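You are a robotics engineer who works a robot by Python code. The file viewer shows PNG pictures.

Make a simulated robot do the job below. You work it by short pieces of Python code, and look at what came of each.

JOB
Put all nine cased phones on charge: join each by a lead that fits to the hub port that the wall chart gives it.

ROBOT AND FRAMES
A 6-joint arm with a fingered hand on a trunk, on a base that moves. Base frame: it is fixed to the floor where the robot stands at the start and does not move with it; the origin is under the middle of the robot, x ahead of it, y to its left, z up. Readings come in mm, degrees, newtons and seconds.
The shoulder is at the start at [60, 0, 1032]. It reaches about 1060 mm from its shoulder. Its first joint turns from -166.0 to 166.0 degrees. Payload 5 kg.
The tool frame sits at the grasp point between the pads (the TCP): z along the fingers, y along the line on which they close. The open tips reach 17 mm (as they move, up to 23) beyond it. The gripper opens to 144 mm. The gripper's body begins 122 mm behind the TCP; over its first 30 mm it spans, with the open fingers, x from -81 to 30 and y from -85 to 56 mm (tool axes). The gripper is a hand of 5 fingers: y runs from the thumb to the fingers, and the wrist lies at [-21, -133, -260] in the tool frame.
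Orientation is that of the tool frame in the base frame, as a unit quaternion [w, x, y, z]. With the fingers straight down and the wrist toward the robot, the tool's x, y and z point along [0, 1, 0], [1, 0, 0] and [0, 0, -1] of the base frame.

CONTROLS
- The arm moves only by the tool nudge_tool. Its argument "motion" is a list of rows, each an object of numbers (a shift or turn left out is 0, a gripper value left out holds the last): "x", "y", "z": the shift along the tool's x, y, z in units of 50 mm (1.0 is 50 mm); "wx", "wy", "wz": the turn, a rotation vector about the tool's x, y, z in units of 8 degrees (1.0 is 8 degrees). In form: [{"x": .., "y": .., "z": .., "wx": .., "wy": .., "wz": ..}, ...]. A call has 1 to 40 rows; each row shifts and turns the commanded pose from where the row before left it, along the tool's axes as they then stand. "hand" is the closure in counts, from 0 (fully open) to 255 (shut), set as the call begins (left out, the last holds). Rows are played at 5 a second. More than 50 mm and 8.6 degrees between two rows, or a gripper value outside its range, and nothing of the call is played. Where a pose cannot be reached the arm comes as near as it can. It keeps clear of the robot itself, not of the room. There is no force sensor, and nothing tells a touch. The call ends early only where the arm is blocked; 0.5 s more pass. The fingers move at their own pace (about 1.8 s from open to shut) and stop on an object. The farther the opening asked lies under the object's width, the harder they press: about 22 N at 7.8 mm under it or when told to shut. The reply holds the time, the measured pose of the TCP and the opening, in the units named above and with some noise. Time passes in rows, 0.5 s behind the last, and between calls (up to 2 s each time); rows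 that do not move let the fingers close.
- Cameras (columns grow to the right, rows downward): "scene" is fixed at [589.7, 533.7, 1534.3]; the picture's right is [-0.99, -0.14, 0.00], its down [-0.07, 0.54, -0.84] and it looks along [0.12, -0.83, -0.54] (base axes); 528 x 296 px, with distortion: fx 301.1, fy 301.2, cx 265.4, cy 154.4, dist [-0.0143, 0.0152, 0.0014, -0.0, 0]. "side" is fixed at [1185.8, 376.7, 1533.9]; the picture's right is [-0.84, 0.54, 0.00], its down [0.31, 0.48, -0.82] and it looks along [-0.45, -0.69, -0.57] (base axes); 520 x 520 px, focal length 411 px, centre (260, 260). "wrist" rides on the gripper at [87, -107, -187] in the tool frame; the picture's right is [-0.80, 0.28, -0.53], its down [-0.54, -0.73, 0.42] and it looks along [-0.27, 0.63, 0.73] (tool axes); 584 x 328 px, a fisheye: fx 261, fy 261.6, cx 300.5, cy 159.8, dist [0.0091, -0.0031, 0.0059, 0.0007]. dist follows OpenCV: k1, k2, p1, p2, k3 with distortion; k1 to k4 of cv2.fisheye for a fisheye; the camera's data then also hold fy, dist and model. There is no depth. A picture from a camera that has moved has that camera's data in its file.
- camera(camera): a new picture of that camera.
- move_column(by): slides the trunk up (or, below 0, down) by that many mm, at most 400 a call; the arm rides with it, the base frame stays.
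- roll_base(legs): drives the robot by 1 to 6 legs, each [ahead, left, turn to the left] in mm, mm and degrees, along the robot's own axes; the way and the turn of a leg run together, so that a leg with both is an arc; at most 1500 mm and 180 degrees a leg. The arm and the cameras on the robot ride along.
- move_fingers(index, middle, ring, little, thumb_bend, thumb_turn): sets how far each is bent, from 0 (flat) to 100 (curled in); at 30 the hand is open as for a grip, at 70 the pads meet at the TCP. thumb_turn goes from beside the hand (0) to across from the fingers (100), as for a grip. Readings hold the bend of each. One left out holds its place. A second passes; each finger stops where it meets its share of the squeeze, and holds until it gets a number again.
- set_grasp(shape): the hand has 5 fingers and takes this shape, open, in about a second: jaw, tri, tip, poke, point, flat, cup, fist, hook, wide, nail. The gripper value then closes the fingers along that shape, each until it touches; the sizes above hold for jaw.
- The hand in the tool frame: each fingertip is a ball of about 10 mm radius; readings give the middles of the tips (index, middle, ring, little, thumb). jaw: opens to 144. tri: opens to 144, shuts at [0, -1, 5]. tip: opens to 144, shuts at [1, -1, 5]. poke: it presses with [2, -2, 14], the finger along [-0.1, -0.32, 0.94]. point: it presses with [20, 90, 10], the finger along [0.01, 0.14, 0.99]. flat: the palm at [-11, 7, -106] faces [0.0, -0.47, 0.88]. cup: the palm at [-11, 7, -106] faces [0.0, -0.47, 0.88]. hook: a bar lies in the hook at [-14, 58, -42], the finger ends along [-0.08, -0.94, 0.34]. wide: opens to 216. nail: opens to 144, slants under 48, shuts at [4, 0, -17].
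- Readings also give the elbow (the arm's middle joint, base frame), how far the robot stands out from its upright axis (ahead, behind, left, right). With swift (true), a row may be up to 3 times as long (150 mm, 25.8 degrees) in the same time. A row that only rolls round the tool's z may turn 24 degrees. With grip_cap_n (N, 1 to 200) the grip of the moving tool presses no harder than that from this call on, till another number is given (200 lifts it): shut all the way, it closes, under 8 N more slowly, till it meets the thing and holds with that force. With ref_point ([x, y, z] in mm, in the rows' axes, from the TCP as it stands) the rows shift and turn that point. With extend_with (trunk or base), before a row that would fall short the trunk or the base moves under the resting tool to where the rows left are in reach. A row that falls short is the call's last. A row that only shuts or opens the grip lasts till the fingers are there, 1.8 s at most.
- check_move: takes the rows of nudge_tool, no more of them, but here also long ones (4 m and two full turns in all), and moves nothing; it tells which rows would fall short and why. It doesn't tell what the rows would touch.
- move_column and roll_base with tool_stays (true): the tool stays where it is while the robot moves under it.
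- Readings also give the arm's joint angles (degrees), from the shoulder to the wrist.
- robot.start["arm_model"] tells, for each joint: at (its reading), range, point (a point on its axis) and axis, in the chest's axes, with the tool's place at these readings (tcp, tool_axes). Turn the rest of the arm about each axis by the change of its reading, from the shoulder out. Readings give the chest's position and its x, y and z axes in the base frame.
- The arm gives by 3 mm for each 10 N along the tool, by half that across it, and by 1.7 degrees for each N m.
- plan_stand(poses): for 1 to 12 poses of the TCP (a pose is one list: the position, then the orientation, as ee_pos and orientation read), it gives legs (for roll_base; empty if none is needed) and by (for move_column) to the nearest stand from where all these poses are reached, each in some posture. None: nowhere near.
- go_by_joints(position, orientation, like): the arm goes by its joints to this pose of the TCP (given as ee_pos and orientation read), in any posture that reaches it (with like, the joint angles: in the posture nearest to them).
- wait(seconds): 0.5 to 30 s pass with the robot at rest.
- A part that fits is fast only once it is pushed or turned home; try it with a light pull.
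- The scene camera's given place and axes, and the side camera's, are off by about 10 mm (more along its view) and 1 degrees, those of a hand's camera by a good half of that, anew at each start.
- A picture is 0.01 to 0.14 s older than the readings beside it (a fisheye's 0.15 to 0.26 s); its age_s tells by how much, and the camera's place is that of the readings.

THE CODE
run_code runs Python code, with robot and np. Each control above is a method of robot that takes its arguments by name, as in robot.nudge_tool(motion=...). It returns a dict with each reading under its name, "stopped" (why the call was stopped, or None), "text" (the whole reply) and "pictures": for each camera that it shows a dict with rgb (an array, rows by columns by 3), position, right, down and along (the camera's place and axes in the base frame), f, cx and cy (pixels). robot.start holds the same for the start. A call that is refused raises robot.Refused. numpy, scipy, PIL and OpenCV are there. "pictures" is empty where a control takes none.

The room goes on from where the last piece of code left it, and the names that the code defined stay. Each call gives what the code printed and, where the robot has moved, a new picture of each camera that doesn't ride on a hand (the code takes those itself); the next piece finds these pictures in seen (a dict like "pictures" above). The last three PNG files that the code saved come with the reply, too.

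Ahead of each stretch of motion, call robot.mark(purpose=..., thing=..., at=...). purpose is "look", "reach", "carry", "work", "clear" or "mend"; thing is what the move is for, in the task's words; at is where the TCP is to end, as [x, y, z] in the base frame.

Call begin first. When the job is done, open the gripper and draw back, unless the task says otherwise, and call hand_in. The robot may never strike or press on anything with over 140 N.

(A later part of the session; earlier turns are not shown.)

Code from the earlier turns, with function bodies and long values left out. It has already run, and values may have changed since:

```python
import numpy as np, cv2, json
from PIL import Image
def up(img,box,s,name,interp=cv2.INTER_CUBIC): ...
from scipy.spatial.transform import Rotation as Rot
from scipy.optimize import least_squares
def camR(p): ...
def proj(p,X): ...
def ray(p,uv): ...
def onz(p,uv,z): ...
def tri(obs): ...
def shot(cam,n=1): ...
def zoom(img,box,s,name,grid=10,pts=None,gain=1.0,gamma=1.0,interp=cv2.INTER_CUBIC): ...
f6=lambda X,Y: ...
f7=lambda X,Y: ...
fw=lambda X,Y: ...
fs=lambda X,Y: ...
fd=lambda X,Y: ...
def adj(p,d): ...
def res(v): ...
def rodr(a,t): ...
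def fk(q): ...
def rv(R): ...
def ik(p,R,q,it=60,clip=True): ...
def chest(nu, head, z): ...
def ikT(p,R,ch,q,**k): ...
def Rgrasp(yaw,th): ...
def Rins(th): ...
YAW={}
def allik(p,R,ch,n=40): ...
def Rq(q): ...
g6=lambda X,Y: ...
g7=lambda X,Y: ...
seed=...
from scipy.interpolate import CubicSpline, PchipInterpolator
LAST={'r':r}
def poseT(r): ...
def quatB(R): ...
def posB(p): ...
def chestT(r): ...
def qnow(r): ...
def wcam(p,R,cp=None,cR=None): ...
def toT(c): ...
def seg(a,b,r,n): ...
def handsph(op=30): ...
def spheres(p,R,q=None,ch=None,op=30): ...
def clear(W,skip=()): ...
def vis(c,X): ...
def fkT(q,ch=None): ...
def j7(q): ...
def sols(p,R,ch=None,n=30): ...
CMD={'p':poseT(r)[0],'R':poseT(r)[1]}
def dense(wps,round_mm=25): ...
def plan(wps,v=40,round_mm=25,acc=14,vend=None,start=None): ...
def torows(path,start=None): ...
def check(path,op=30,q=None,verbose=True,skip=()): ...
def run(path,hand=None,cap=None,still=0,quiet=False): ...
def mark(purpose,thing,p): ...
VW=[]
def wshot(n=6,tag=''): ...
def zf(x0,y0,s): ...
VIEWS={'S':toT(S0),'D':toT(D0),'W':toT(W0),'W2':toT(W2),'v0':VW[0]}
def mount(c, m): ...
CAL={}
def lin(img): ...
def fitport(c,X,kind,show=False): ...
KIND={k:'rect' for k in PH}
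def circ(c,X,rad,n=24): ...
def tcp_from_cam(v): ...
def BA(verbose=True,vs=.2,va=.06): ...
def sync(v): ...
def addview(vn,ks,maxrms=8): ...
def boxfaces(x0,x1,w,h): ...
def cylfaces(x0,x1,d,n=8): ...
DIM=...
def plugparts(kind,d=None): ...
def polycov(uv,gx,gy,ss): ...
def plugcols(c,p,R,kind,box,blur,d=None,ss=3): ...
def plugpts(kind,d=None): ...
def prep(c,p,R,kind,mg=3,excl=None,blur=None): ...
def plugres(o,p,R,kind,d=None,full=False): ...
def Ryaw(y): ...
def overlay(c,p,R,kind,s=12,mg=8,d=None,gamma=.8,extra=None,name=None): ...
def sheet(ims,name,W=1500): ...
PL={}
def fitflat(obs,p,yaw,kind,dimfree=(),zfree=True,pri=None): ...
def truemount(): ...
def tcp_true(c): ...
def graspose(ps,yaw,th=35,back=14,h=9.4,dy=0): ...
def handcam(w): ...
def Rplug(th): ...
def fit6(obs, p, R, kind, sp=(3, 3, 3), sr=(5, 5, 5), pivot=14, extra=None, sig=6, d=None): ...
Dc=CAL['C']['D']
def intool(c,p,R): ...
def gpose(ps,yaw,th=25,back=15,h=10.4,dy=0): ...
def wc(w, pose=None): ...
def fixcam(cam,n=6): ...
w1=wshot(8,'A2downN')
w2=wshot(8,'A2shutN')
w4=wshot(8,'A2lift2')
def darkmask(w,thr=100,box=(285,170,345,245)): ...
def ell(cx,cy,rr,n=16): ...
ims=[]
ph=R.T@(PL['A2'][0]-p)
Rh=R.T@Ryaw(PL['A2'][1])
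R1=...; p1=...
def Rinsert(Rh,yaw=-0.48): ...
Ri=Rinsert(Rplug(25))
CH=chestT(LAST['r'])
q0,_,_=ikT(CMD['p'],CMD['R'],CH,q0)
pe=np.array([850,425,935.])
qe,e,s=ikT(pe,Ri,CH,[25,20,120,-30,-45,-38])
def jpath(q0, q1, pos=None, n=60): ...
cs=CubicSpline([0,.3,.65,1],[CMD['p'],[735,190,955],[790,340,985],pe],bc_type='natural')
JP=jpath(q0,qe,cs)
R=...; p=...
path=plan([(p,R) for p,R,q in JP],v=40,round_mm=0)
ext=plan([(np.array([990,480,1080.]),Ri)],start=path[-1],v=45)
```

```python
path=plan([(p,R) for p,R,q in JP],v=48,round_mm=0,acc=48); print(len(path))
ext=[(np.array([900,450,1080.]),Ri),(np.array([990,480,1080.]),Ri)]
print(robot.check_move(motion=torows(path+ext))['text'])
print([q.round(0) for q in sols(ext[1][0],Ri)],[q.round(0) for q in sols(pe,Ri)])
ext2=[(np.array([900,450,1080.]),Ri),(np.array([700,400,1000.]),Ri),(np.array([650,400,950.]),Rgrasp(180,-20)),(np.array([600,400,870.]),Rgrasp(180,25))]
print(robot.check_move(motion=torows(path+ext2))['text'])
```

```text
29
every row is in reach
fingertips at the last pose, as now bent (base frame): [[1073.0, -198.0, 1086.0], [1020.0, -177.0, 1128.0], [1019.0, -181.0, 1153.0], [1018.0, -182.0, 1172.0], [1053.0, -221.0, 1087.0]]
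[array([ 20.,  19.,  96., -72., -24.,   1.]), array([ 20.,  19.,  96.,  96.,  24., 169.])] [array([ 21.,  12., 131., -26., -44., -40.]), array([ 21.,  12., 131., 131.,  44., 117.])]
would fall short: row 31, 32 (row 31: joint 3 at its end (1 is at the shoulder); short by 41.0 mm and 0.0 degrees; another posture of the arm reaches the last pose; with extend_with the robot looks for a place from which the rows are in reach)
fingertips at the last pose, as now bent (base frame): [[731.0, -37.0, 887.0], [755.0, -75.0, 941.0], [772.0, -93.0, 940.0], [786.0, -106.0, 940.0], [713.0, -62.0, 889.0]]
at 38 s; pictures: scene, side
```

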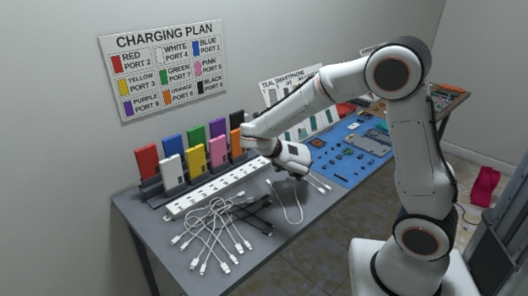

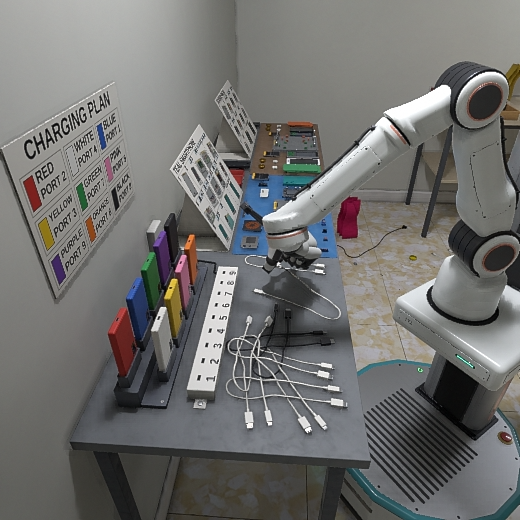

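```python
path=plan([(p,R) for p,R,q in JP[:48]],v=40,round_mm=0,acc=10); print(len(path))
mark('carry','white lead, wide plug to hub port 2',CAL['X']['h2']+[8,0,12])
r=run(path,still=1)
w5=wshot(8,'A2meas'); D5=fixcam('side',10); S5=fixcam('scene',6)
p,R=wc(w5)['pose']; pw=p+R@[15,0,-4]
u,v=proj(D5,pw)[0]; zoom(D5['avg'],(u-25,v-25,u+25,v+25),16,'a.png',gamma=.7,grid=5)
zoom(w5['avg'],(0,0,584,328),2,'b.png',grid=20)
sheet([zoom(v['avg'],(275,185,335,230),12,None,gamma=.8,grid=5) for v in(w4,w5)],'c.png')
```

```text
32
t 44.8 at [816.04 385.4  971.6 ] err [-0.29  1.18  1.21] rot [ 0.27 -0.19  0.03] w 7.0 tips [5.0, 13.2, -15.2] [4.3, -18.4, -16.8] q [ 21.  -1. 131. -34. -19.  -3.] cz 1030.5
at 47 s; pictures: scene, side, a.png, b.png, c.png
```

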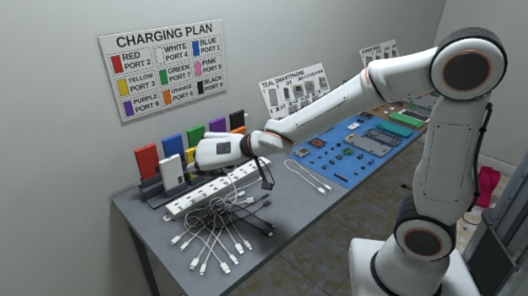

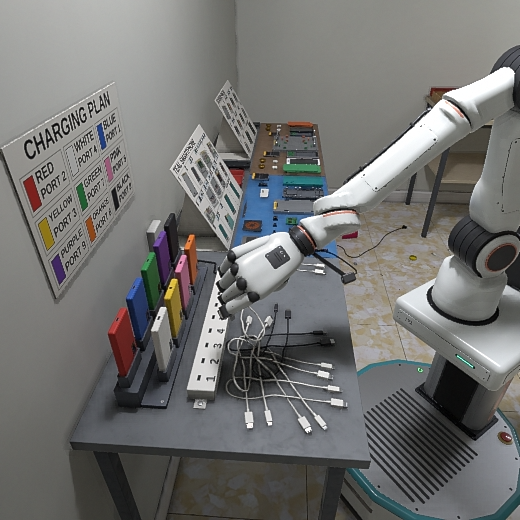

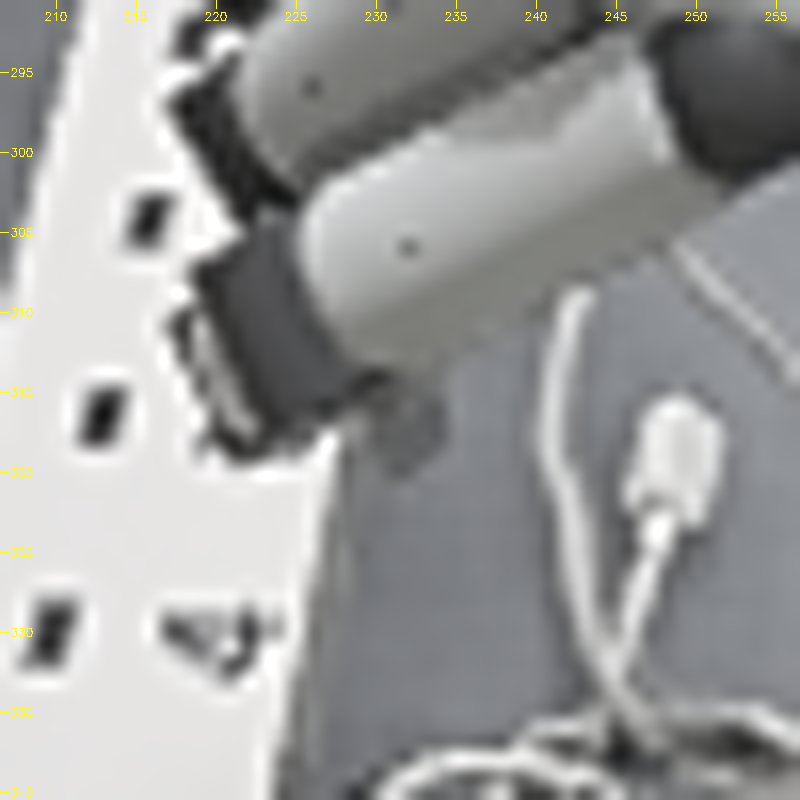

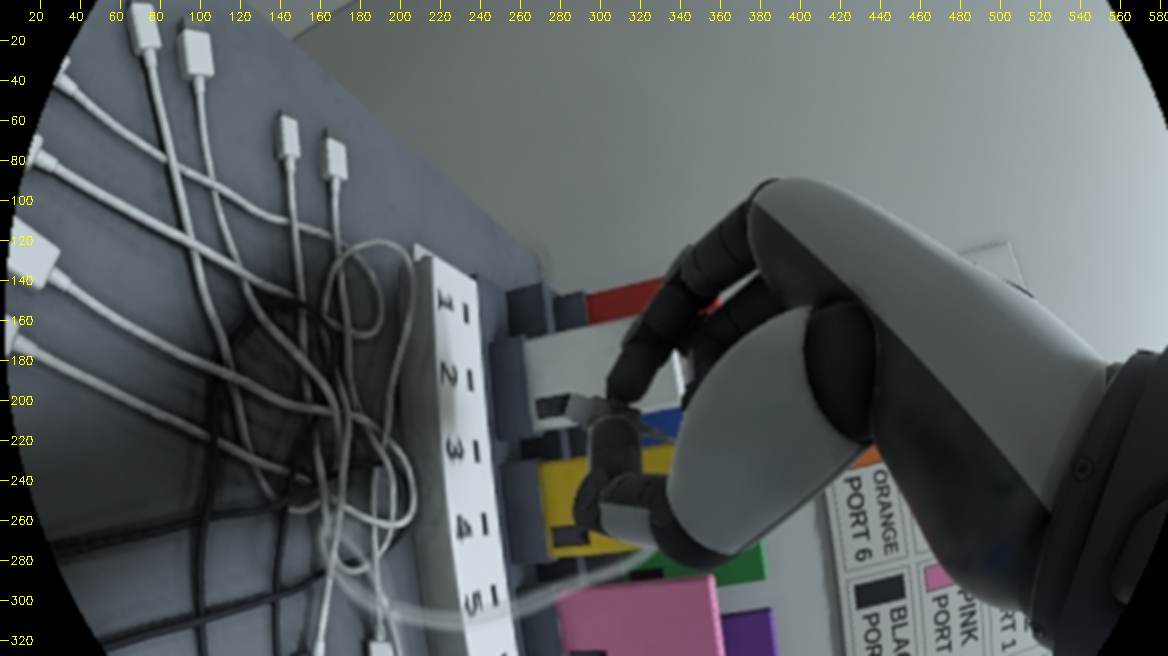

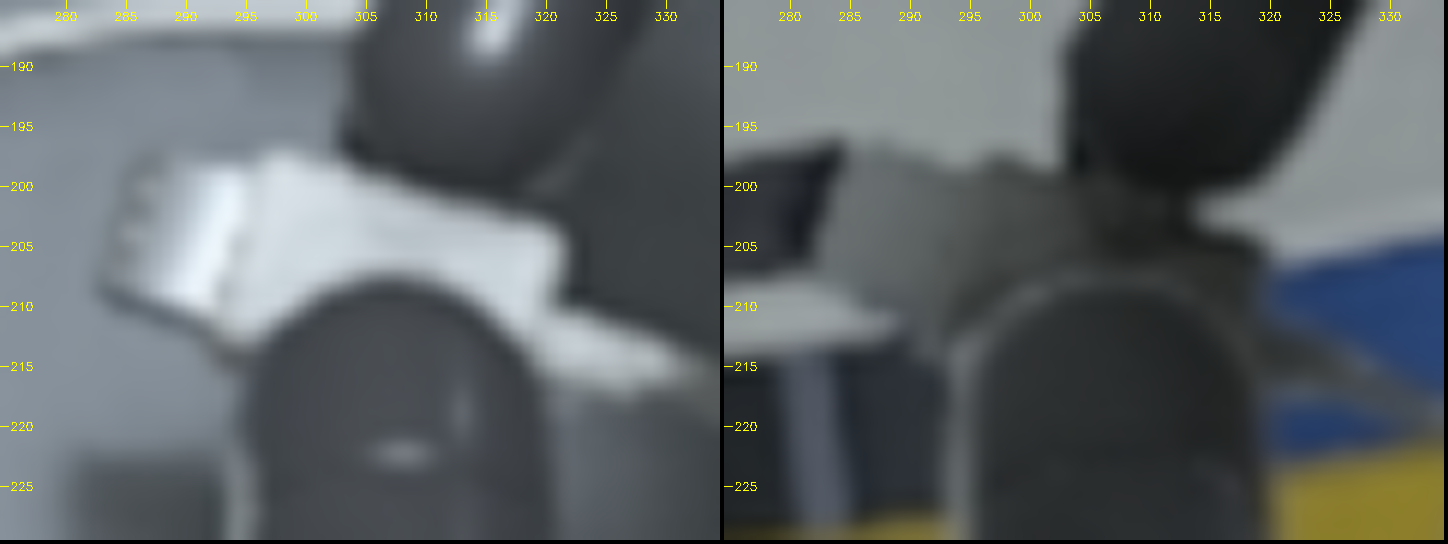

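```python
w5=wshot(12,'A2meas'); D5=fixcam('side',12); S5=fixcam('scene',8)
zoom(D5['avg'],(200,235,360,440),6,'a.png',gamma=.8)
zoom(w5['avg'],(0,0,584,328),2,'b.png',grid=20,gamma=.7)
zoom(S5['avg'],(160,130,300,280),7,'c.png',gamma=.8)
```

```text
at 47 s; pictures: a.png, b.png, c.png
```

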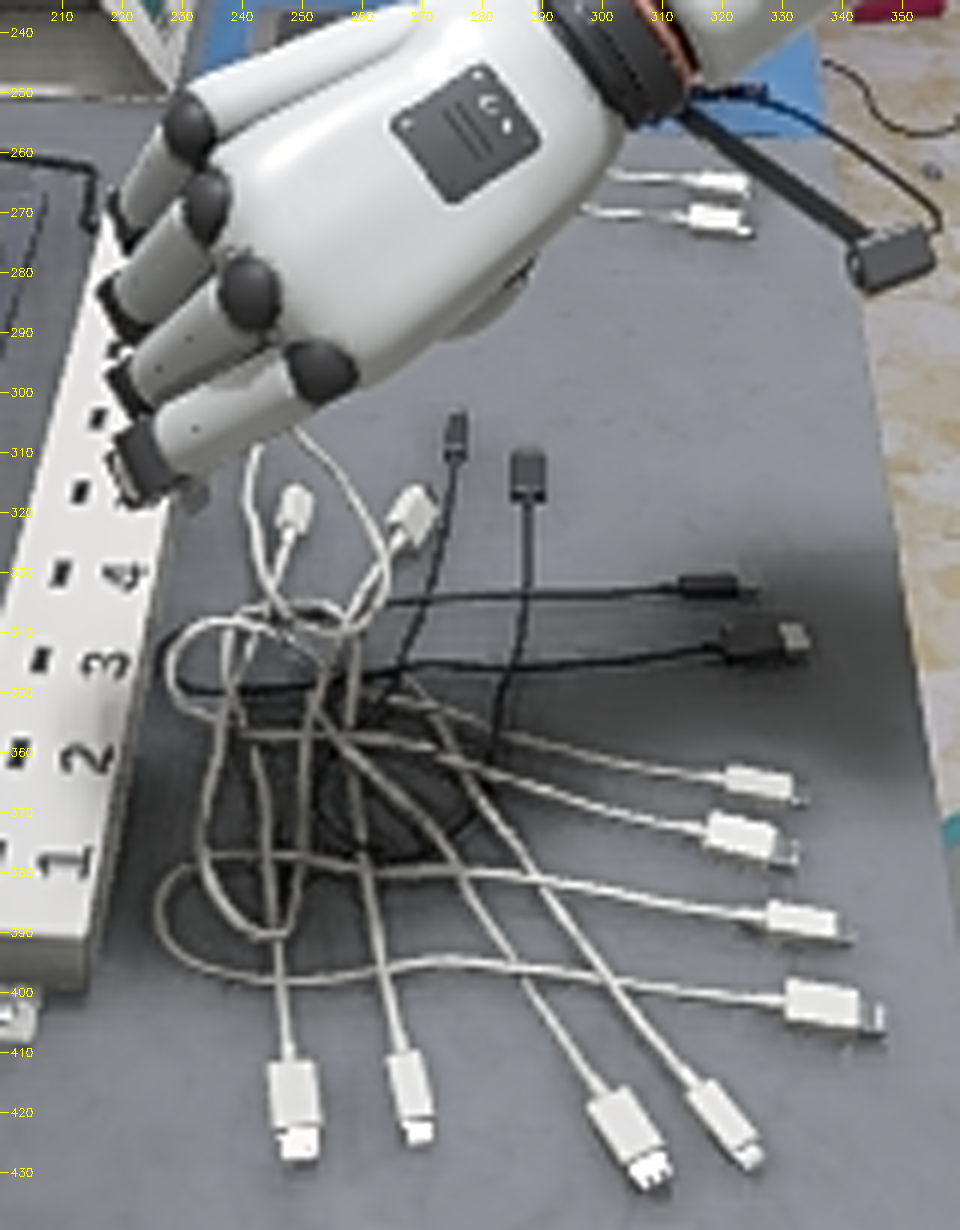

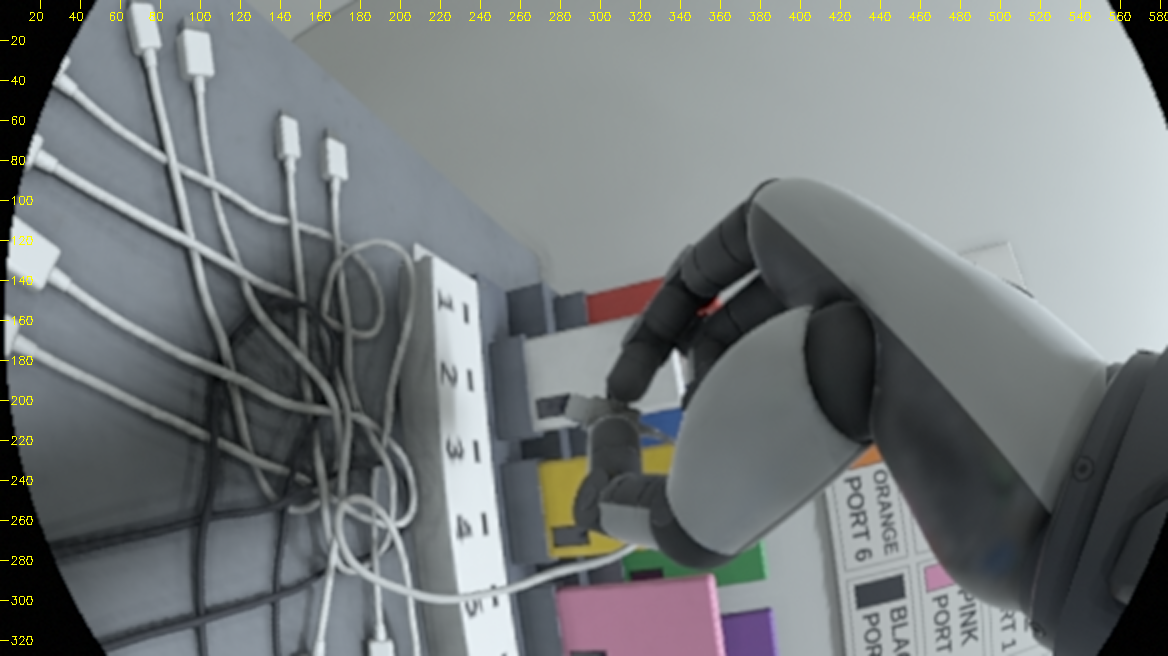

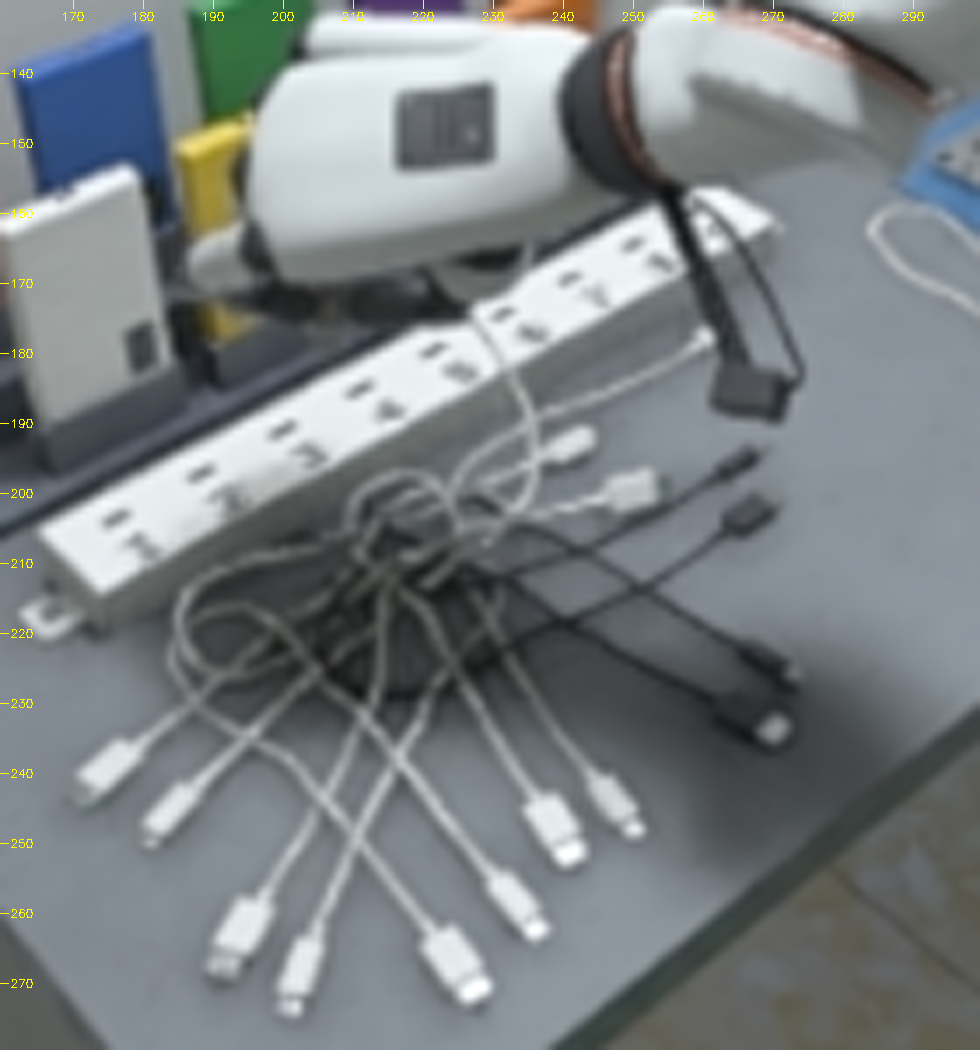

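```python
from scipy.ndimage import map_coordinates
VIEWS['v6']=w5; addview('v6',['h1','h2','h3','h4'])
VIEWS['v7']=w4; addview('v7',['h9'])
BA(vs=.7,va=.12); CT=truemount(); print(CT['position'])
def edges(kind,d=None):
    d=d or DIM[kind]; L,W,H,l,w,h=[d[k] for k in('L','W','H','l','w','h')]; E={}
    # b: body, m: metal; T/B: top/bottom face; N/F: near (thumb, +y) / far side; E: end toward the tip; R: rear
    for nm,x0,x1,a,b in(('b',-L,0,W/2,H/2),('m',0,l,w/2,h/2)):
        for t,z in(('T',b),('B',-b)):
            E[nm+t+'N']=([x0,a,z],[x1,a,z]); E[nm+t+'F']=([x0,-a,z],[x1,-a,z]); E[nm+t+'E']=([x1,-a,z],[x1,a,z]); E[nm+t+'R']=([x0,-a,z],[x0,a,z])
        E[nm+'NE']=([x1,a,-b],[x1,a,b]); E[nm+'FE']=([x1,-a,-b],[x1,-a,b])
    return {k:np.array(v,float) for k,v in E.items()}
def findedges(c,p,R,kind,spec,rng_=1.6,minc=4):
    # spec: (edge, t0, t1, polarity); polarity +1: brighter toward the plug's middle, -1: darker, 0: either
    E=edges(kind); g=c['avg'].mean(2); cen=proj(c,p+R@[-3,0,0])[0]; out=[]
    for nm,t0,t1,pol in spec:
        a,b=E[nm]; ua,ub=proj(c,np.array([a,b])@R.T+p); n=max(int(np.hypot(*(ub-ua))*(t1-t0)/1.2)+1,2); tg=(ub-ua)/np.hypot(*(ub-ua)); nr=np.array([-tg[1],tg[0]])
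        mid=proj(c,p+R@[(-12 if nm[0]=='b' else 3),0,0])[0]
        if nr@(mid-(ua+ub)/2)<0: nr=-nr
        for t in np.linspace(t0,t1,n):
            X=a*(1-t)+b*t; u0=proj(c,R@X+p)[0]; s=np.arange(-rng_,rng_+.01,.05)
            pr=lambda off:np.mean([map_coordinates(g,(u0[None]+(s+off)[:,None]*nr+k*tg).T[::-1],order=3,mode='nearest',prefilter=True) for k in(-.5,.5)],0)
            gr=pr(.5)-pr(-.5); gr=np.abs(gr) if pol==0 else gr*pol; i=gr.argmax()
            if 0<i<len(s)-1 and gr[i]>minc: out.append((X,u0+s[i]*nr,nr,gr[i],nm))
    return out
def edgefit(views,p,R,kind,sp=(3,3,3),sr=(6,6,6),pivot=15,extra=None,it=3,p0=None,R0=None):
    p0=p if p0 is None else p0; R0=R if R0 is None else R0; pv=np.array([-pivot,0,0.]); sp=np.array(sp,float); sr=np.array(sr,float)
    def un(v):
        R2=R0@Rot.from_rotvec(np.radians(v[3:6])).as_matrix(); return p0+R0@pv+R0@v[:3]-R2@pv,R2
    v=np.zeros(6)
    for k in range(it):
        F=[findedges(c,p,R,kind,spec,rng_=(2.2 if k==0 else 1.3)) for c,spec,sg in views]
        def res(v):
            pp,R2=un(v); r=[]
            for (c,spec,sg),f in zip(views,F):
                if f: r.append(((proj(c,np.array([x[0] for x in f])@R2.T+pp)-np.array([x[1] for x in f]))*np.array([x[2] for x in f])).sum(1)/sg)
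            r+=[v[:3]/sp,v[3:]/sr]
            if extra: r.append(extra(pp,R2))
            return np.concatenate(r)
        so=least_squares(res,v,loss='soft_l1'); v=so.x; p,R=un(v)
    cov=np.linalg.inv(so.jac.T@so.jac); info=dict(v=v.round(2),sd=np.sqrt(np.diag(cov)).round(2)); k=0; rs=[]
    for (c,spec,sg),f in zip(views,F):
        d={}
        for x in f: d.setdefault(x[4],[]).append(so.fun[k]*sg); k+=1
        rs.append({a:(len(b),round(float(np.mean(b)),2)) for a,b in d.items()})
    info['res']=rs; return p,R,info,F
def showfit(c,p,R,kind,f=None,s=12,mg=6,gamma=.8,extra=None):
    ex=[np.array([[0,0,0.]])][:0]; im=overlay(c,p,R,kind,s=s,mg=mg,gamma=gamma,extra=extra)
    uv=proj(c,plugpts(kind)@R.T+p); x0,y0=np.maximum(uv.min(0).astype(int)-mg,0)
    for x in f or []: cv2.circle(im,tuple(np.round((x[1]-[x0,y0]+.5)*s-.5).astype(int).tolist()),1,(255,255,0),-1)
    return im
p,R=wc(w1)['pose']; ph=R.T@(PL['A2'][0]-p); Rh=R.T@Ryaw(PL['A2'][1]); ims=[]
spT=[('bTF',.1,.9,1),('bTN',.1,.9,1),('bTE',.15,.85,1),('bTR',.05,.3,1),('bTR',.75,.95,1)]
p1,R1,i,F=edgefit([(handcam(w1),spT,.25)],ph,Rh,'A',sp=(3,3,.2),sr=(.2,.2,6)); print(p1,i); ims.append(showfit(handcam(w1),p1,R1,'A',F[0]))
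sp2=[('bTF',.05,.3,1),('bTF',.72,.93,1),('bTN',.88,.96,1),('bTE',.15,.85,1),('bTR',.08,.33,1),('mTN',.2,.8,1)]
p2,R2,i,F=edgefit([(handcam(w2),sp2,.25)],p1+[-1,-2.5,0],R1,'A',sp=(3,3,.5),sr=(8,8,8)); print(p2,i); ims.append(showfit(handcam(w2),p2,R2,'A',F[0]))
sp4=[('bTF',.05,.93,1),('bTN',.88,.96,1),('bTR',.08,.33,1),('mTN',.2,.8,1),('mTF',.1,.5,1),('mTE',.15,.85,-1)]
p4,R4,i,F=edgefit([(handcam(w4),sp4,.25)],p2+[0,-1,0],R2,'A',sp=(3,3,2),sr=(8,8,8)); print(p4,i); ims.append(showfit(handcam(w4),p4,R4,'A',F[0]))
p,R=tcp_true(CAL['C']['v6']); Dh=intool(mount(dict(D5,**{k:VIEWS['D'][k] for k in('position','right','down','along')}),CAL['D']),p,R)
ims.append(showfit(Dh,p4,R4,'A',s=16)); ims.append(showfit(handcam(w5),p4,R4,'A',gamma=.6))
sheet(ims,'a.png')
```

```text
v6 h1 [-3.87 -1.41  0.  ] [13.37  5.08] 0.71 3.4 -180
v6 h2 [-3.99 -0.74  0.  ] [13.72  5.2 ] 0.75 3.5 -173
v6 h3 [-3.73 -0.32  0.  ] [13.51  4.71] 0.77 3.6 -204
v6 h4 [-3.4   0.09  0.  ] [13.63  4.48] 0.76 3.8 -214
v7 h9 [ 0.45 -0.86  0.  ] [13.6   5.84] 0.75 3.1 -175
[[ -2.76  -3.82  12.51  -0.21  -0.18  -0.45]
 [  4.7   -7.43   1.45  -0.13   0.89   0.53]
 [ -4.82   1.74 -10.36  -0.01   0.38  -0.08]] sd W [0.79 0.64 0.72 0.11 0.12 0.1 ]
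S rms 0.2  [('white', [-0.3, 0.6])]
D rms 0.15  []
W rms 0.27 [ 0.31  0.18 -0.4   0.01  0.01 -0.02] []
W2 rms 0.24 [-0.25  0.39  0.26 -0.06 -0.04 -0.06] [('orange', [-0.1, 0.7])]
v0 rms 0.21 [ 0.47  0.7  -1.29 -0.1  -0.04  0.01] []
v1 rms 0.04 [-0.28 -0.31  0.49  0.02  0.08  0.02] []
v2 rms 0.04 [-0.59  0.14  0.14 -0.08 -0.09  0.03] []
v3 rms 0.04 [ 0.47 -0.24 -0.76  0.14  0.01 -0.  ] []
v4 rms 0.02 [-0.5  -0.02 -0.18 -0.01 -0.08  0.03] []
v5 rms 0.02 [ 0.61  0.03  0.27  0.01  0.08 -0.03] []
v6 rms 0.06 [ 0.63 -0.06 -0.08  0.01  0.12  0.03] []
v7 rms 0.01 [ 0.22  0.39 -0.04 -0.04  0.02 -0.03] []
[  92.69 -116.1  -191.29]
[13.09 -0.06 -4.63] {'v': array([-0.05,  0.56, -0.01, -0.  , -0.  , -0.06]), 'sd': array([0.07, 0.13, 0.19, 0.19, 0.2 , 0.43]), 'res': [{'bTF': (18, 0.0), 'bTN': (18, 0.0), 'bTE': (9, 0.07), 'bTR': (7, -0.03)}]}
[13.27 -3.34 -4.9 ] {'v': array([ 0.99, -0.29,  0.24,  0.48, -1.94,  4.11]), 'sd': array([0.13, 0.35, 0.56, 1.4 , 1.8 , 0.95]), 'res': [{'bTF': (11, -0.01), 'bTN': (2, -0.11), 'bTE': (10, 0.05), 'bTR': (4, 0.15), 'mTN': (6, 0.04)}]}
[14.05 -6.15 -6.7 ] {'v': array([ 0.13,  2.06,  2.15, -0.18,  0.78, -0.87]), 'sd': array([0.11, 0.61, 1.02, 1.49, 2.74, 1.56]), 'res': [{'bTF': (20, 0.0), 'bTN': (2, 0.12), 'bTR': (4, 0.06), 'mTN': (6, -0.03), 'mTF': (4, -0.02), 'mTE': (8, 0.03)}]}
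at 47 s; pictures: none, as the robot has not moved
```

View /workdir/runs/start0/a.png

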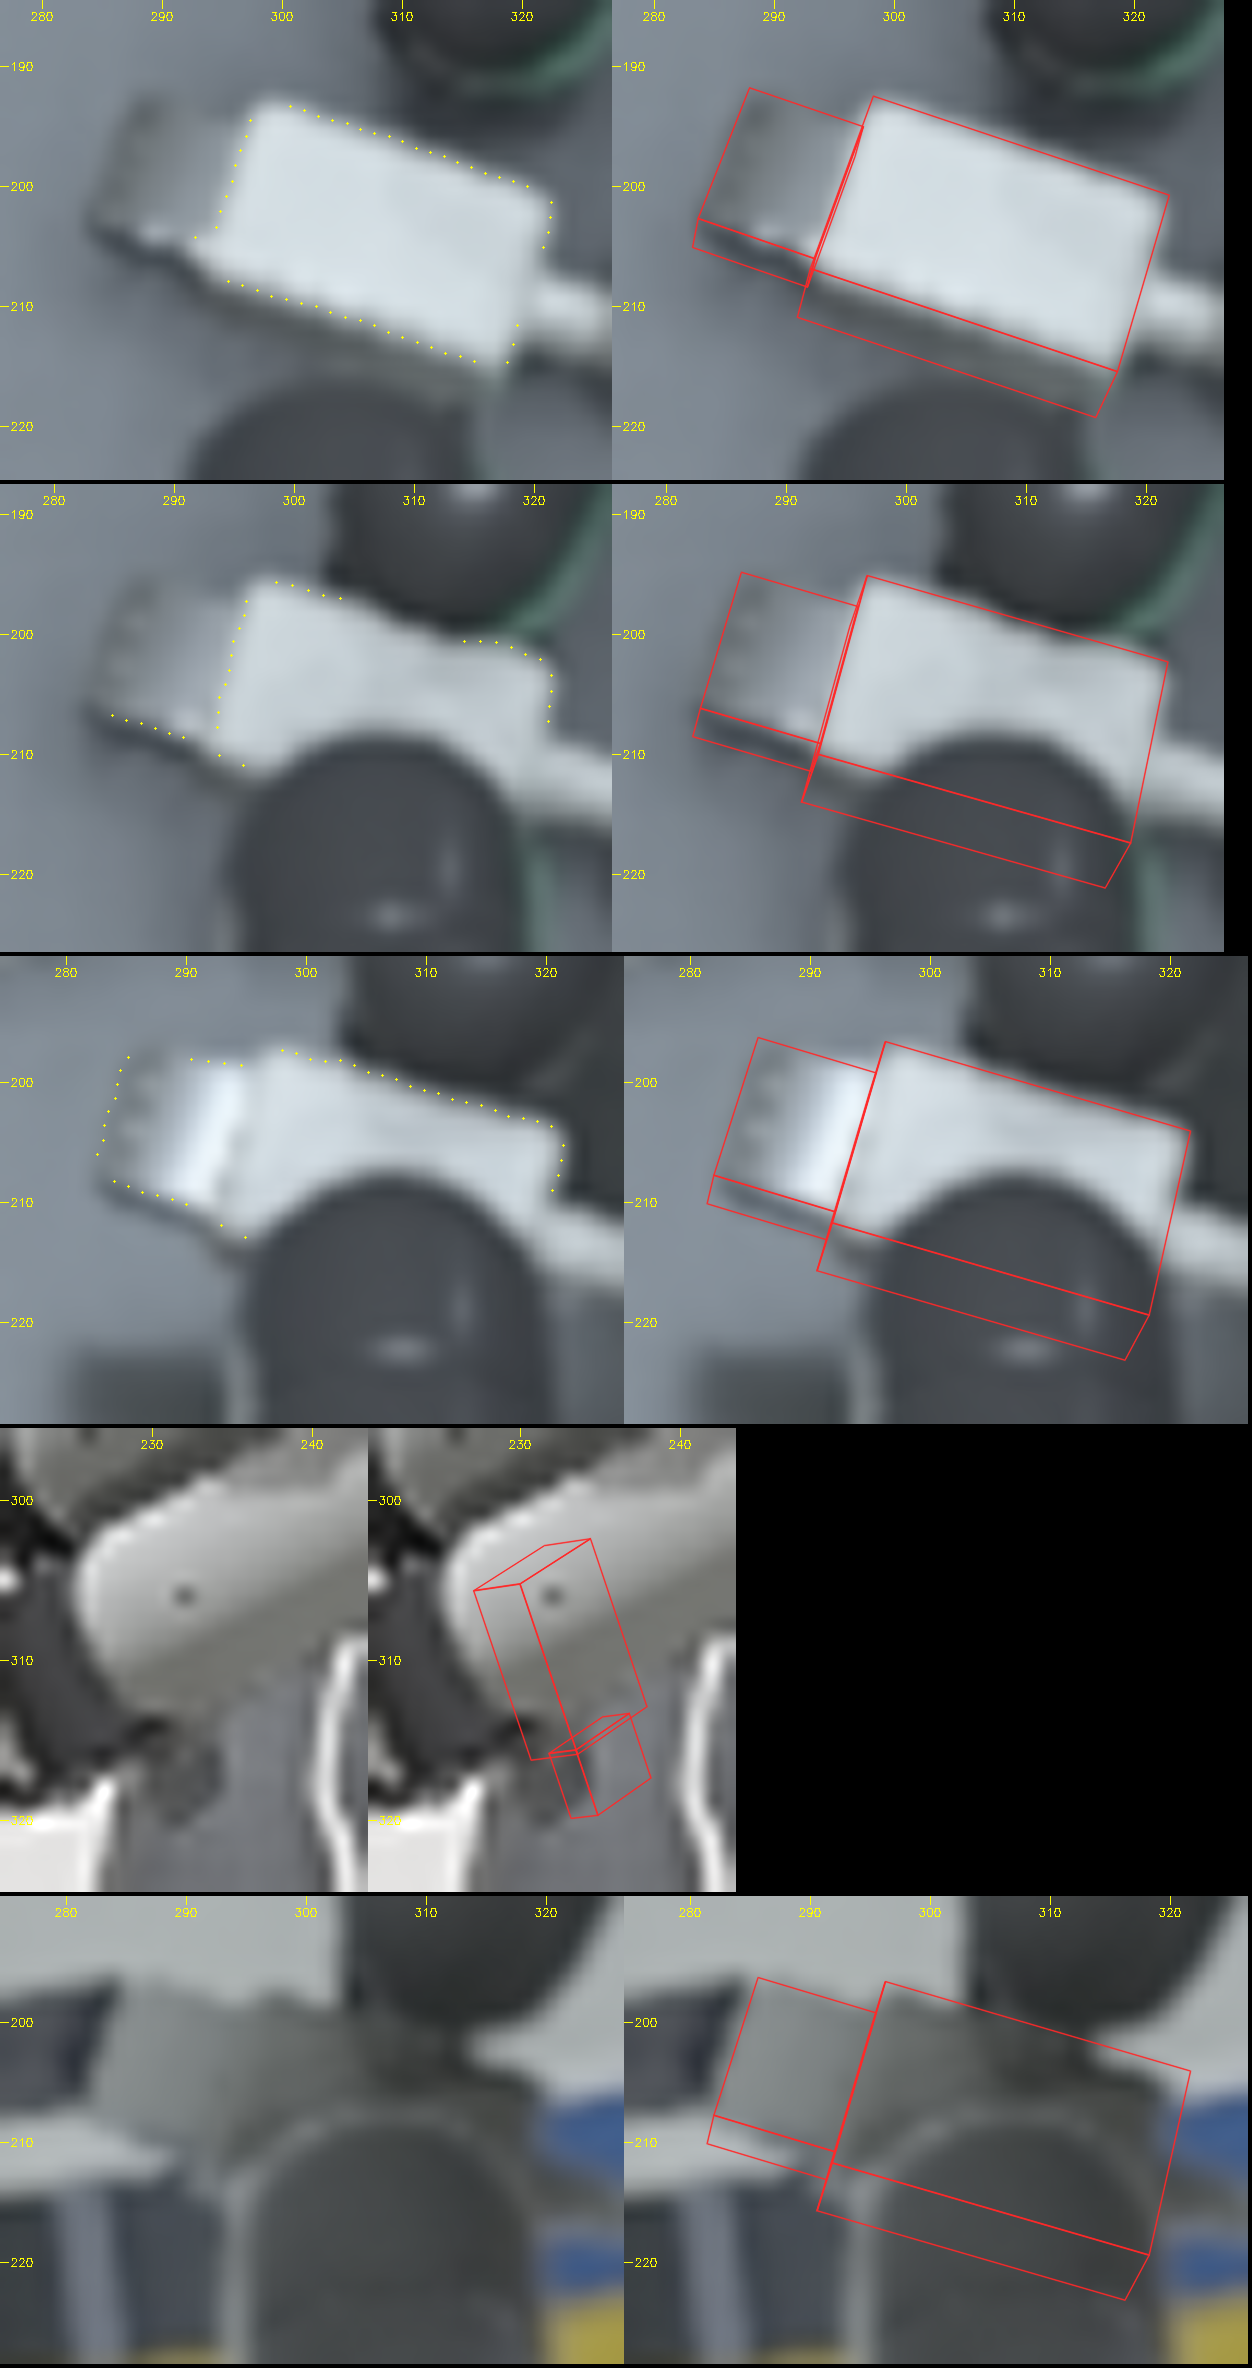

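```python
def sheet(ims,name,W=1500):
    rows=[];cur=[];w=0
    for im in ims:
        if cur and w+im.shape[1]>W: rows.append(cur);cur=[];w=0
        cur.append(im);w+=im.shape[1]+4
    rows.append(cur); H=sum(max(i.shape[0] for i in r)+4 for r in rows); Wd=max(sum(i.shape[1]+4 for i in r) for r in rows); S=np.zeros((H,Wd,3),np.uint8); y=0
    for r in rows:
        x=0
        for i in r: S[y:y+i.shape[0],x:x+i.shape[1]]=i; x+=i.shape[1]+4
        y+=max(i.shape[0] for i in r)+4
    if H>1400: S=cv2.resize(S,None,fx=1400/H,fy=1400/H,interpolation=cv2.INTER_AREA)
    Image.fromarray(S).save(name)
def Dcam(D): return mount(dict(D,**{k:VIEWS['D'][k] for k in('position','right','down','along')}),CAL['D'])
los=p4-CT['position']; los/=np.linalg.norm(los)
spw=[('bTF',.72,.95,-1),('bTF',.05,.3,-1),('mTF',.15,.85,-1),('mTE',.15,.85,1),('mBN',.3,.85,-1),('bTR',.1,.35,0)]
spd=[('mTN',.3,.9,-1),('mTE',.15,.85,-1),('mBF',.3,.8,-1),('mFE',.3,.7,-1)]
p5,R5,i,F=edgefit([(handcam(w5),spw,.25),(Dh,spd,.3)],p4+los*6.5+R4@[.3,0,0],R4,'A',sp=(3,3,3),sr=(6,6,6)); print(p5,i,np.degrees(rv(Rplug(25).T@R5)),'pinch',p5+R5@[-15,0,0])
sheet([showfit(Dh,p5,R5,'A',F[1],s=14,mg=4),showfit(handcam(w5),p5,R5,'A',F[0],s=9,gamma=.6,mg=4)],'a.png',1600)
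```

```text
[12.37 -1.96 -0.12] {'v': array([ 0.72, -0.39, -1.3 ,  9.39, -1.42, -2.68]), 'sd': array([0.09, 0.37, 0.62, 2.23, 1.54, 1.05]), 'res': [{'bTF': (11, -0.06), 'mTF': (6, 0.09), 'mTE': (7, 0.08), 'mBN': (5, -0.04), 'bTR': (3, 0.04)}, {'mTN': (3, 0.18), 'mTE': (3, -0.44), 'mBF': (1, 0.87), 'mFE': (1, -0.94)}]} [ 9.83 -2.01  0.26] pinch [-1.44 -1.94 -5.97]
at 47 s; pictures: a.png
```

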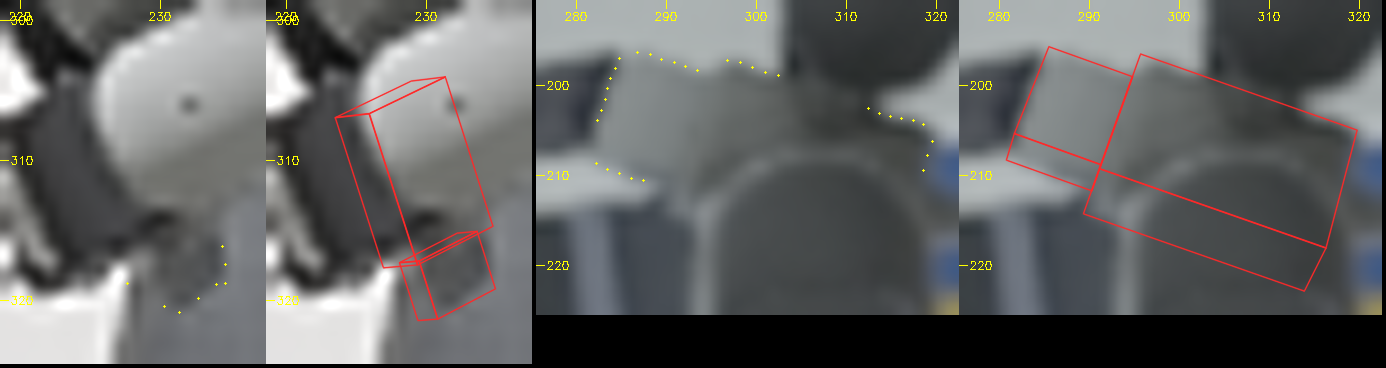

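```python
HAND={'kind':'A','R':Rplug(25)@Rot.from_rotvec(np.radians([3,-1.5,0.3])).as_matrix()}
HAND['tip']=p5+R5@[9,0,0]; print(HAND['tip'])
HY=np.degrees(np.arctan2(-(CAL['X']['h1']-CAL['X']['h9'])[0],(CAL['X']['h1']-CAL['X']['h9'])[1])); print(HY,[CAL['X'][k] for k in('h1','h2','h9')])
def inspose(port,h,dn=0,du=0):
    R=Rinsert(HAND['R'],HY); return CAL['X'][port]+[dn,du,h]-R@HAND['tip'],R
def pnp(w,ports,sp=.8,sr=.15,verbose=True):
    p0,R0=w['cmd']; c=wc(w,(p0,R0)); ob={}
    for rep in range(2):
        for k in ports:
            f=fitport(c,CAL['X'][k],KIND[k])
            if f is not None: ob[k]=f
        X=np.array([CAL['X'][k] for k in ob]); uv=np.array([ob[k]['uv'] for k in ob])
        pm,Rm=wc(w)['pose']; pc=(p0+pm)/2; Rc=Rot.from_matrix([R0,Rm]).mean().as_matrix()
        un=lambda v:(pc+v[:3],Rot.from_rotvec(np.radians(v[3:])).as_matrix()@Rc)
        so=least_squares(lambda v:np.r_[(proj(wc(w,un(v)),X)-uv).ravel()/.1,v[:3]/sp,v[3:]/sr],np.zeros(6),loss='soft_l1'); c=wc(w,un(so.x))
        if np.abs(proj(wc(w,(p0,R0)),X)-uv).max()<1.2: break
    if verbose: print('pnp-cmd',c['pose'][0]-p0,np.degrees(rv(c['pose'][1]@R0.T)),'read-cmd',pm-p0,'sd',np.sqrt(np.diag(np.linalg.inv(so.jac.T@so.jac)))[:3],{k:(e.round(2).tolist(),round(ob[k]['rms'])) for k,e in zip(ob,proj(c,X)-uv)})
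    return c
def portrect(k):
    a,b={'hub':(2.8,6.8),'rect':(1.7,4.7),'round':(3.1,3.1)}[KIND[k]]
    if KIND[k]=='round': t=np.linspace(0,2*np.pi,16,endpoint=False); return CAL['X'][k]+a*np.c_[np.cos(t),np.sin(t),0*t]
    return CAL['X'][k]+np.array([[a,b,0],[a,-b,0],[-a,-b,0],[-a,b,0]])@Ryaw(HY).T
p,R=tcp_true(CAL['C']['v6']); print(p-CMD['p'],np.degrees(rv(R@CMD['R'].T))); CMD['p'],CMD['R']=p,R
hov=inspose('h2',8)
path=plan([(inspose('h2',45,-10,-4)[0],hov[1]),hov],v=30,acc=9,vend=4,round_mm=15); check(path,op=12); check([inspose('h2',-9)],op=12,q=[21,15,128,-26,-44,-40])
```

```text
[20.66 -1.98  3.4 ]
-0.3794621115565265 [array([866.09, 474.41, 872.  ]), array([865.79, 429.51, 871.98]), array([863.71, 115.3 , 872.01])]
[-0.66  0.78  1.22] [ 0.27 -0.32  0.33]
rows 13 ikerr 0.0 qend [ 23.  20. 127. -26. -52. -40.] qmin [ 21.  -1. 127. -34. -52. -40.] qmax [ 23.  20. 132. -26. -20.  -4.] dq [0. 4. 1. 2. 4. 5.]
  clear {'table': (22.1, 75, 12), 'hub': (14.9, 0, 12), 'front': (46.8, 10, 12), 'rack': (24.9, 10, 12)}
rows 1 ikerr 0.0 qend [ 23.  23. 127. -24. -54. -42.] qmin [ 23.  23. 127. -24. -54. -42.] qmax [ 23.  23. 127. -24. -54. -42.] dq 
  clear {'table': (5.1, 75, 0), 'hub': (-2.1, 0, 0), 'front': (46.8, 10, 0), 'rack': (24.8, 10, 0)}
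at 47 s; pictures: none, as the robot has not moved
```

```python
mark('carry','white lead, wide plug to hub port 2',hov[0])
r=run(path,still=2)
w=wshot(10,'h2hover'); c=pnp(w,['h1','h2','h3','h4'])
def handplug():
    R=HAND['R']; return HAND['tip']-R[:,0]*DIM[HAND['kind']]['l'],R
def showins(c,port,s=12,mg=12,gamma=.8):
    p,R=c['pose']; ph,Rh=handplug(); return overlay(c,p+R@ph,R@Rh,HAND['kind'],s=s,mg=mg,extra=[portrect(port)],gamma=gamma)
sheet([showins(c,'h2')],'a.png',1700)
zoom(w['avg'],(100,0,440,328),3,'b.png',grid=20,gamma=.7)
```

```text
t 50.4 at [869.85 431.26 900.1 ] err [-0.97 -0.37 -0.19] rot [-0.18  0.21 -0.09] w 5.3 tips [4.2, 12.6, -15.5] [3.2, -17.5, -17.2] q [ 23.  20. 127. -26. -51. -40.] cz 1030.5
pnp-cmd [ 1.92 -0.44  0.15] [-0.04  0.12 -0.43] read-cmd [-0.89 -0.55  0.21] sd [0.57 0.29 0.2 ] {'h1': ([-1.19, 1.96], 6), 'h2': ([0.24, -0.92], 3), 'h3': ([0.13, 0.03], 5), 'h4': ([-0.12, -0.0], 6)}
at 50 s; pictures: scene, side, a.png, b.png
```

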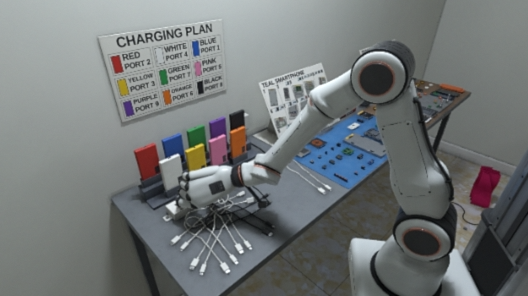

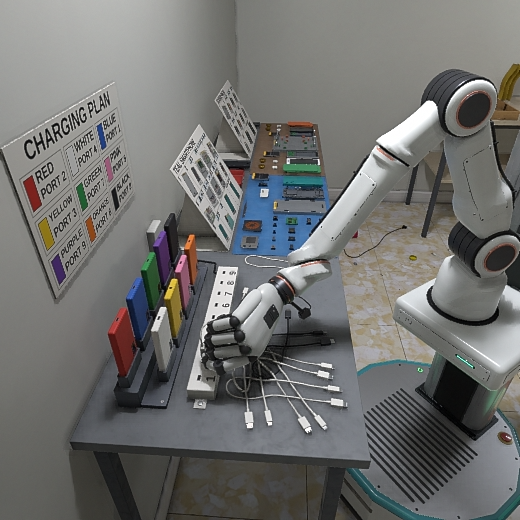

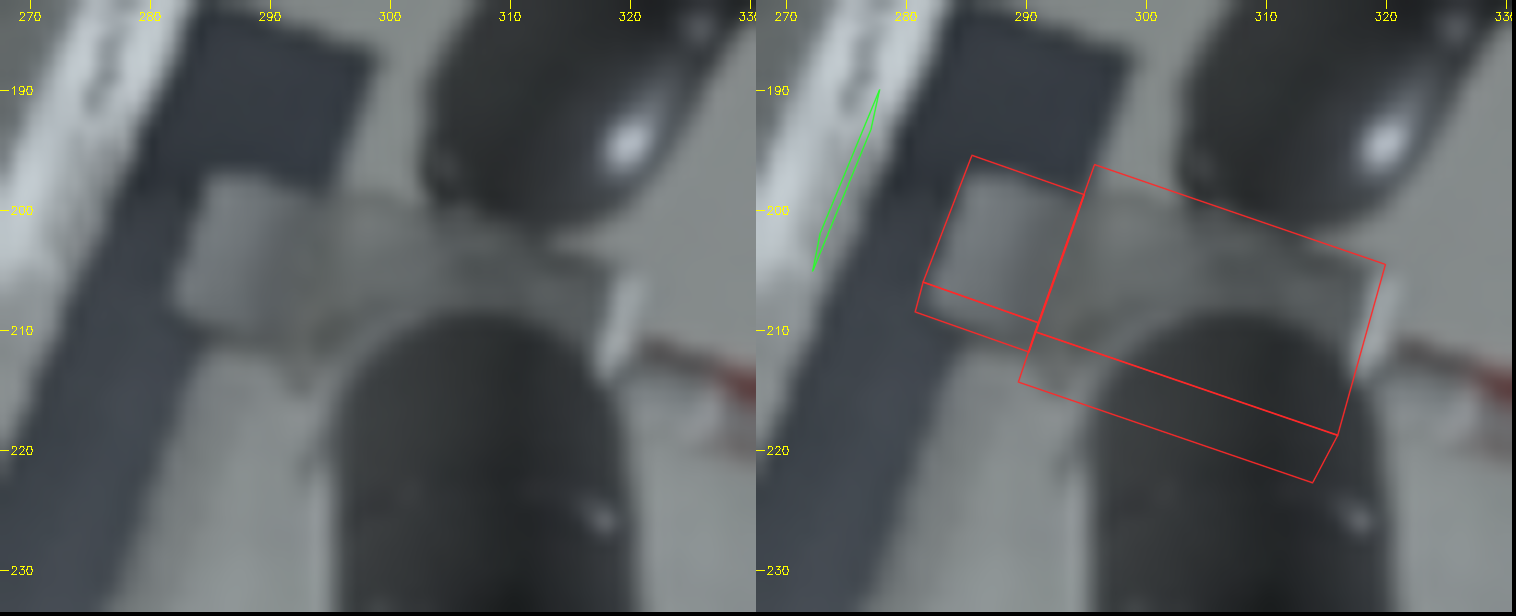

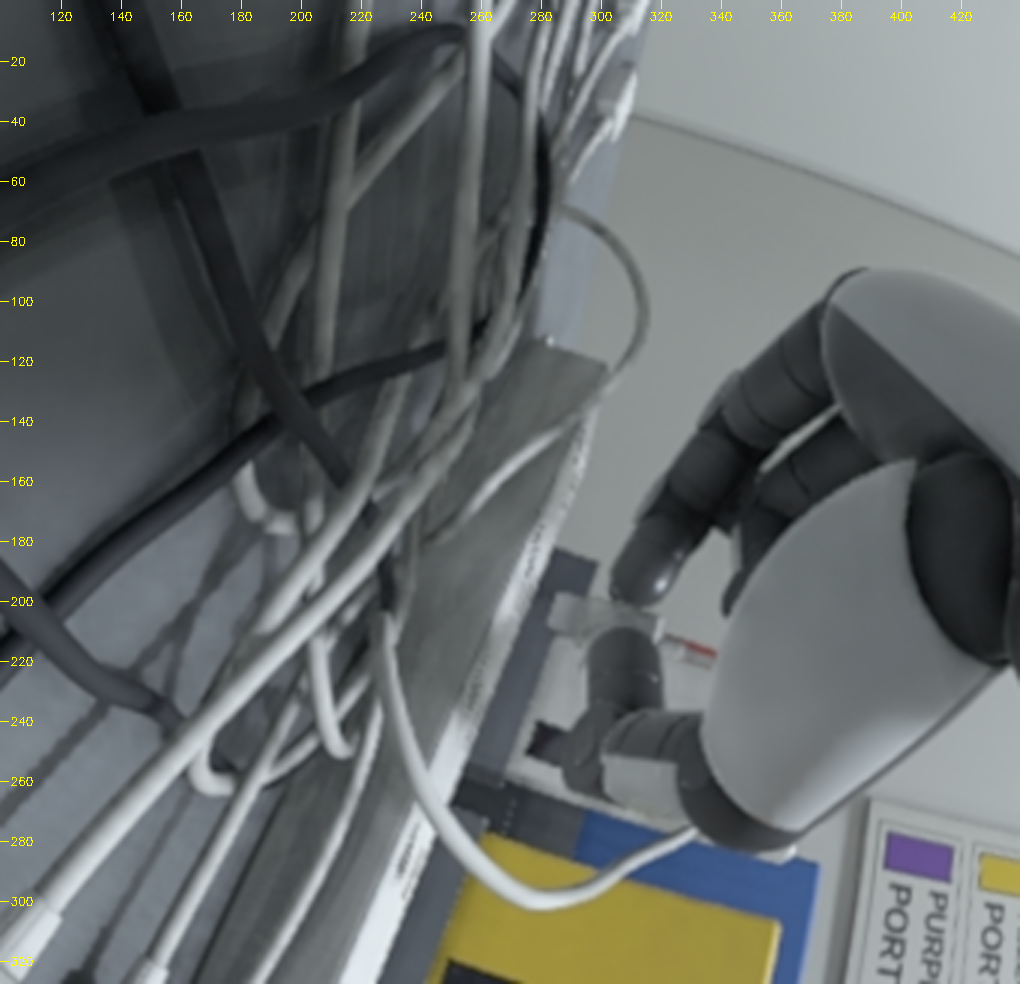

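```python
wh=VW[-1]; ph,Rh=handplug()
sp=[('mTF',.3,.9,1),('mTE',.15,.85,1),('mBN',.05,.6,-1),('bTF',.05,.25,-1),('bTF',.78,.92,-1)]
p6,R6,i,F=edgefit([(handcam(wh),sp,.25)],ph+[0,-1.2,0],Rh,'A',sp=(2,2,.4),sr=(2,1,2)); print(p6,i)
HAND['tip']=p6+R6@[9,0,0]; print(HAND['tip'])
path=plan([inspose('h2',2)],v=3,acc=3); path+=plan([inspose('h2',-2.5)],v=1.5,acc=1.5,start=path[-1])
mark('work','white lead, wide plug into hub port 2',inspose('h2',-9)[0])
r=run(path,cap=9,hand=255,still=1)
w=wshot(10,'h2try'); c=wc(w,w['cmd'])
sheet([showins(wc(wh,wh['cmd']),'h2',s=9,mg=14)[:,:0]]*0+[zoom(wh['avg'],(262,180,330,230),11,None,gamma=.7),zoom(w['avg'],(262,180,330,230),11,None,gamma=.7),showins(c,'h2',s=11,mg=10,gamma=.7)],'a.png',1600)
```

```text
[12.   -2.95 -0.43] {'v': array([-0.46, -0.62,  0.04, -0.95, -0.11,  1.65]), 'sd': array([0.1 , 0.29, 0.4 , 2.12, 0.94, 0.73]), 'res': [{'mTF': (5, 0.22), 'mTE': (7, -0.0), 'mBN': (5, 0.12), 'bTF': (8, -0.09)}]}
[20.26 -3.25  3.13]
t 52.3 at [871.24 432.57 890.3 ] err [ 0.39 -0.33  0.98] rot [-0.18  0.21 -0.09] w 5.3 tips [4.9, 12.9, -15.5] [3.2, -17.5, -17.2] q [ 23.  22. 127. -25. -52. -41.] cz 1030.5
at 52 s; pictures: scene, side, a.png
```

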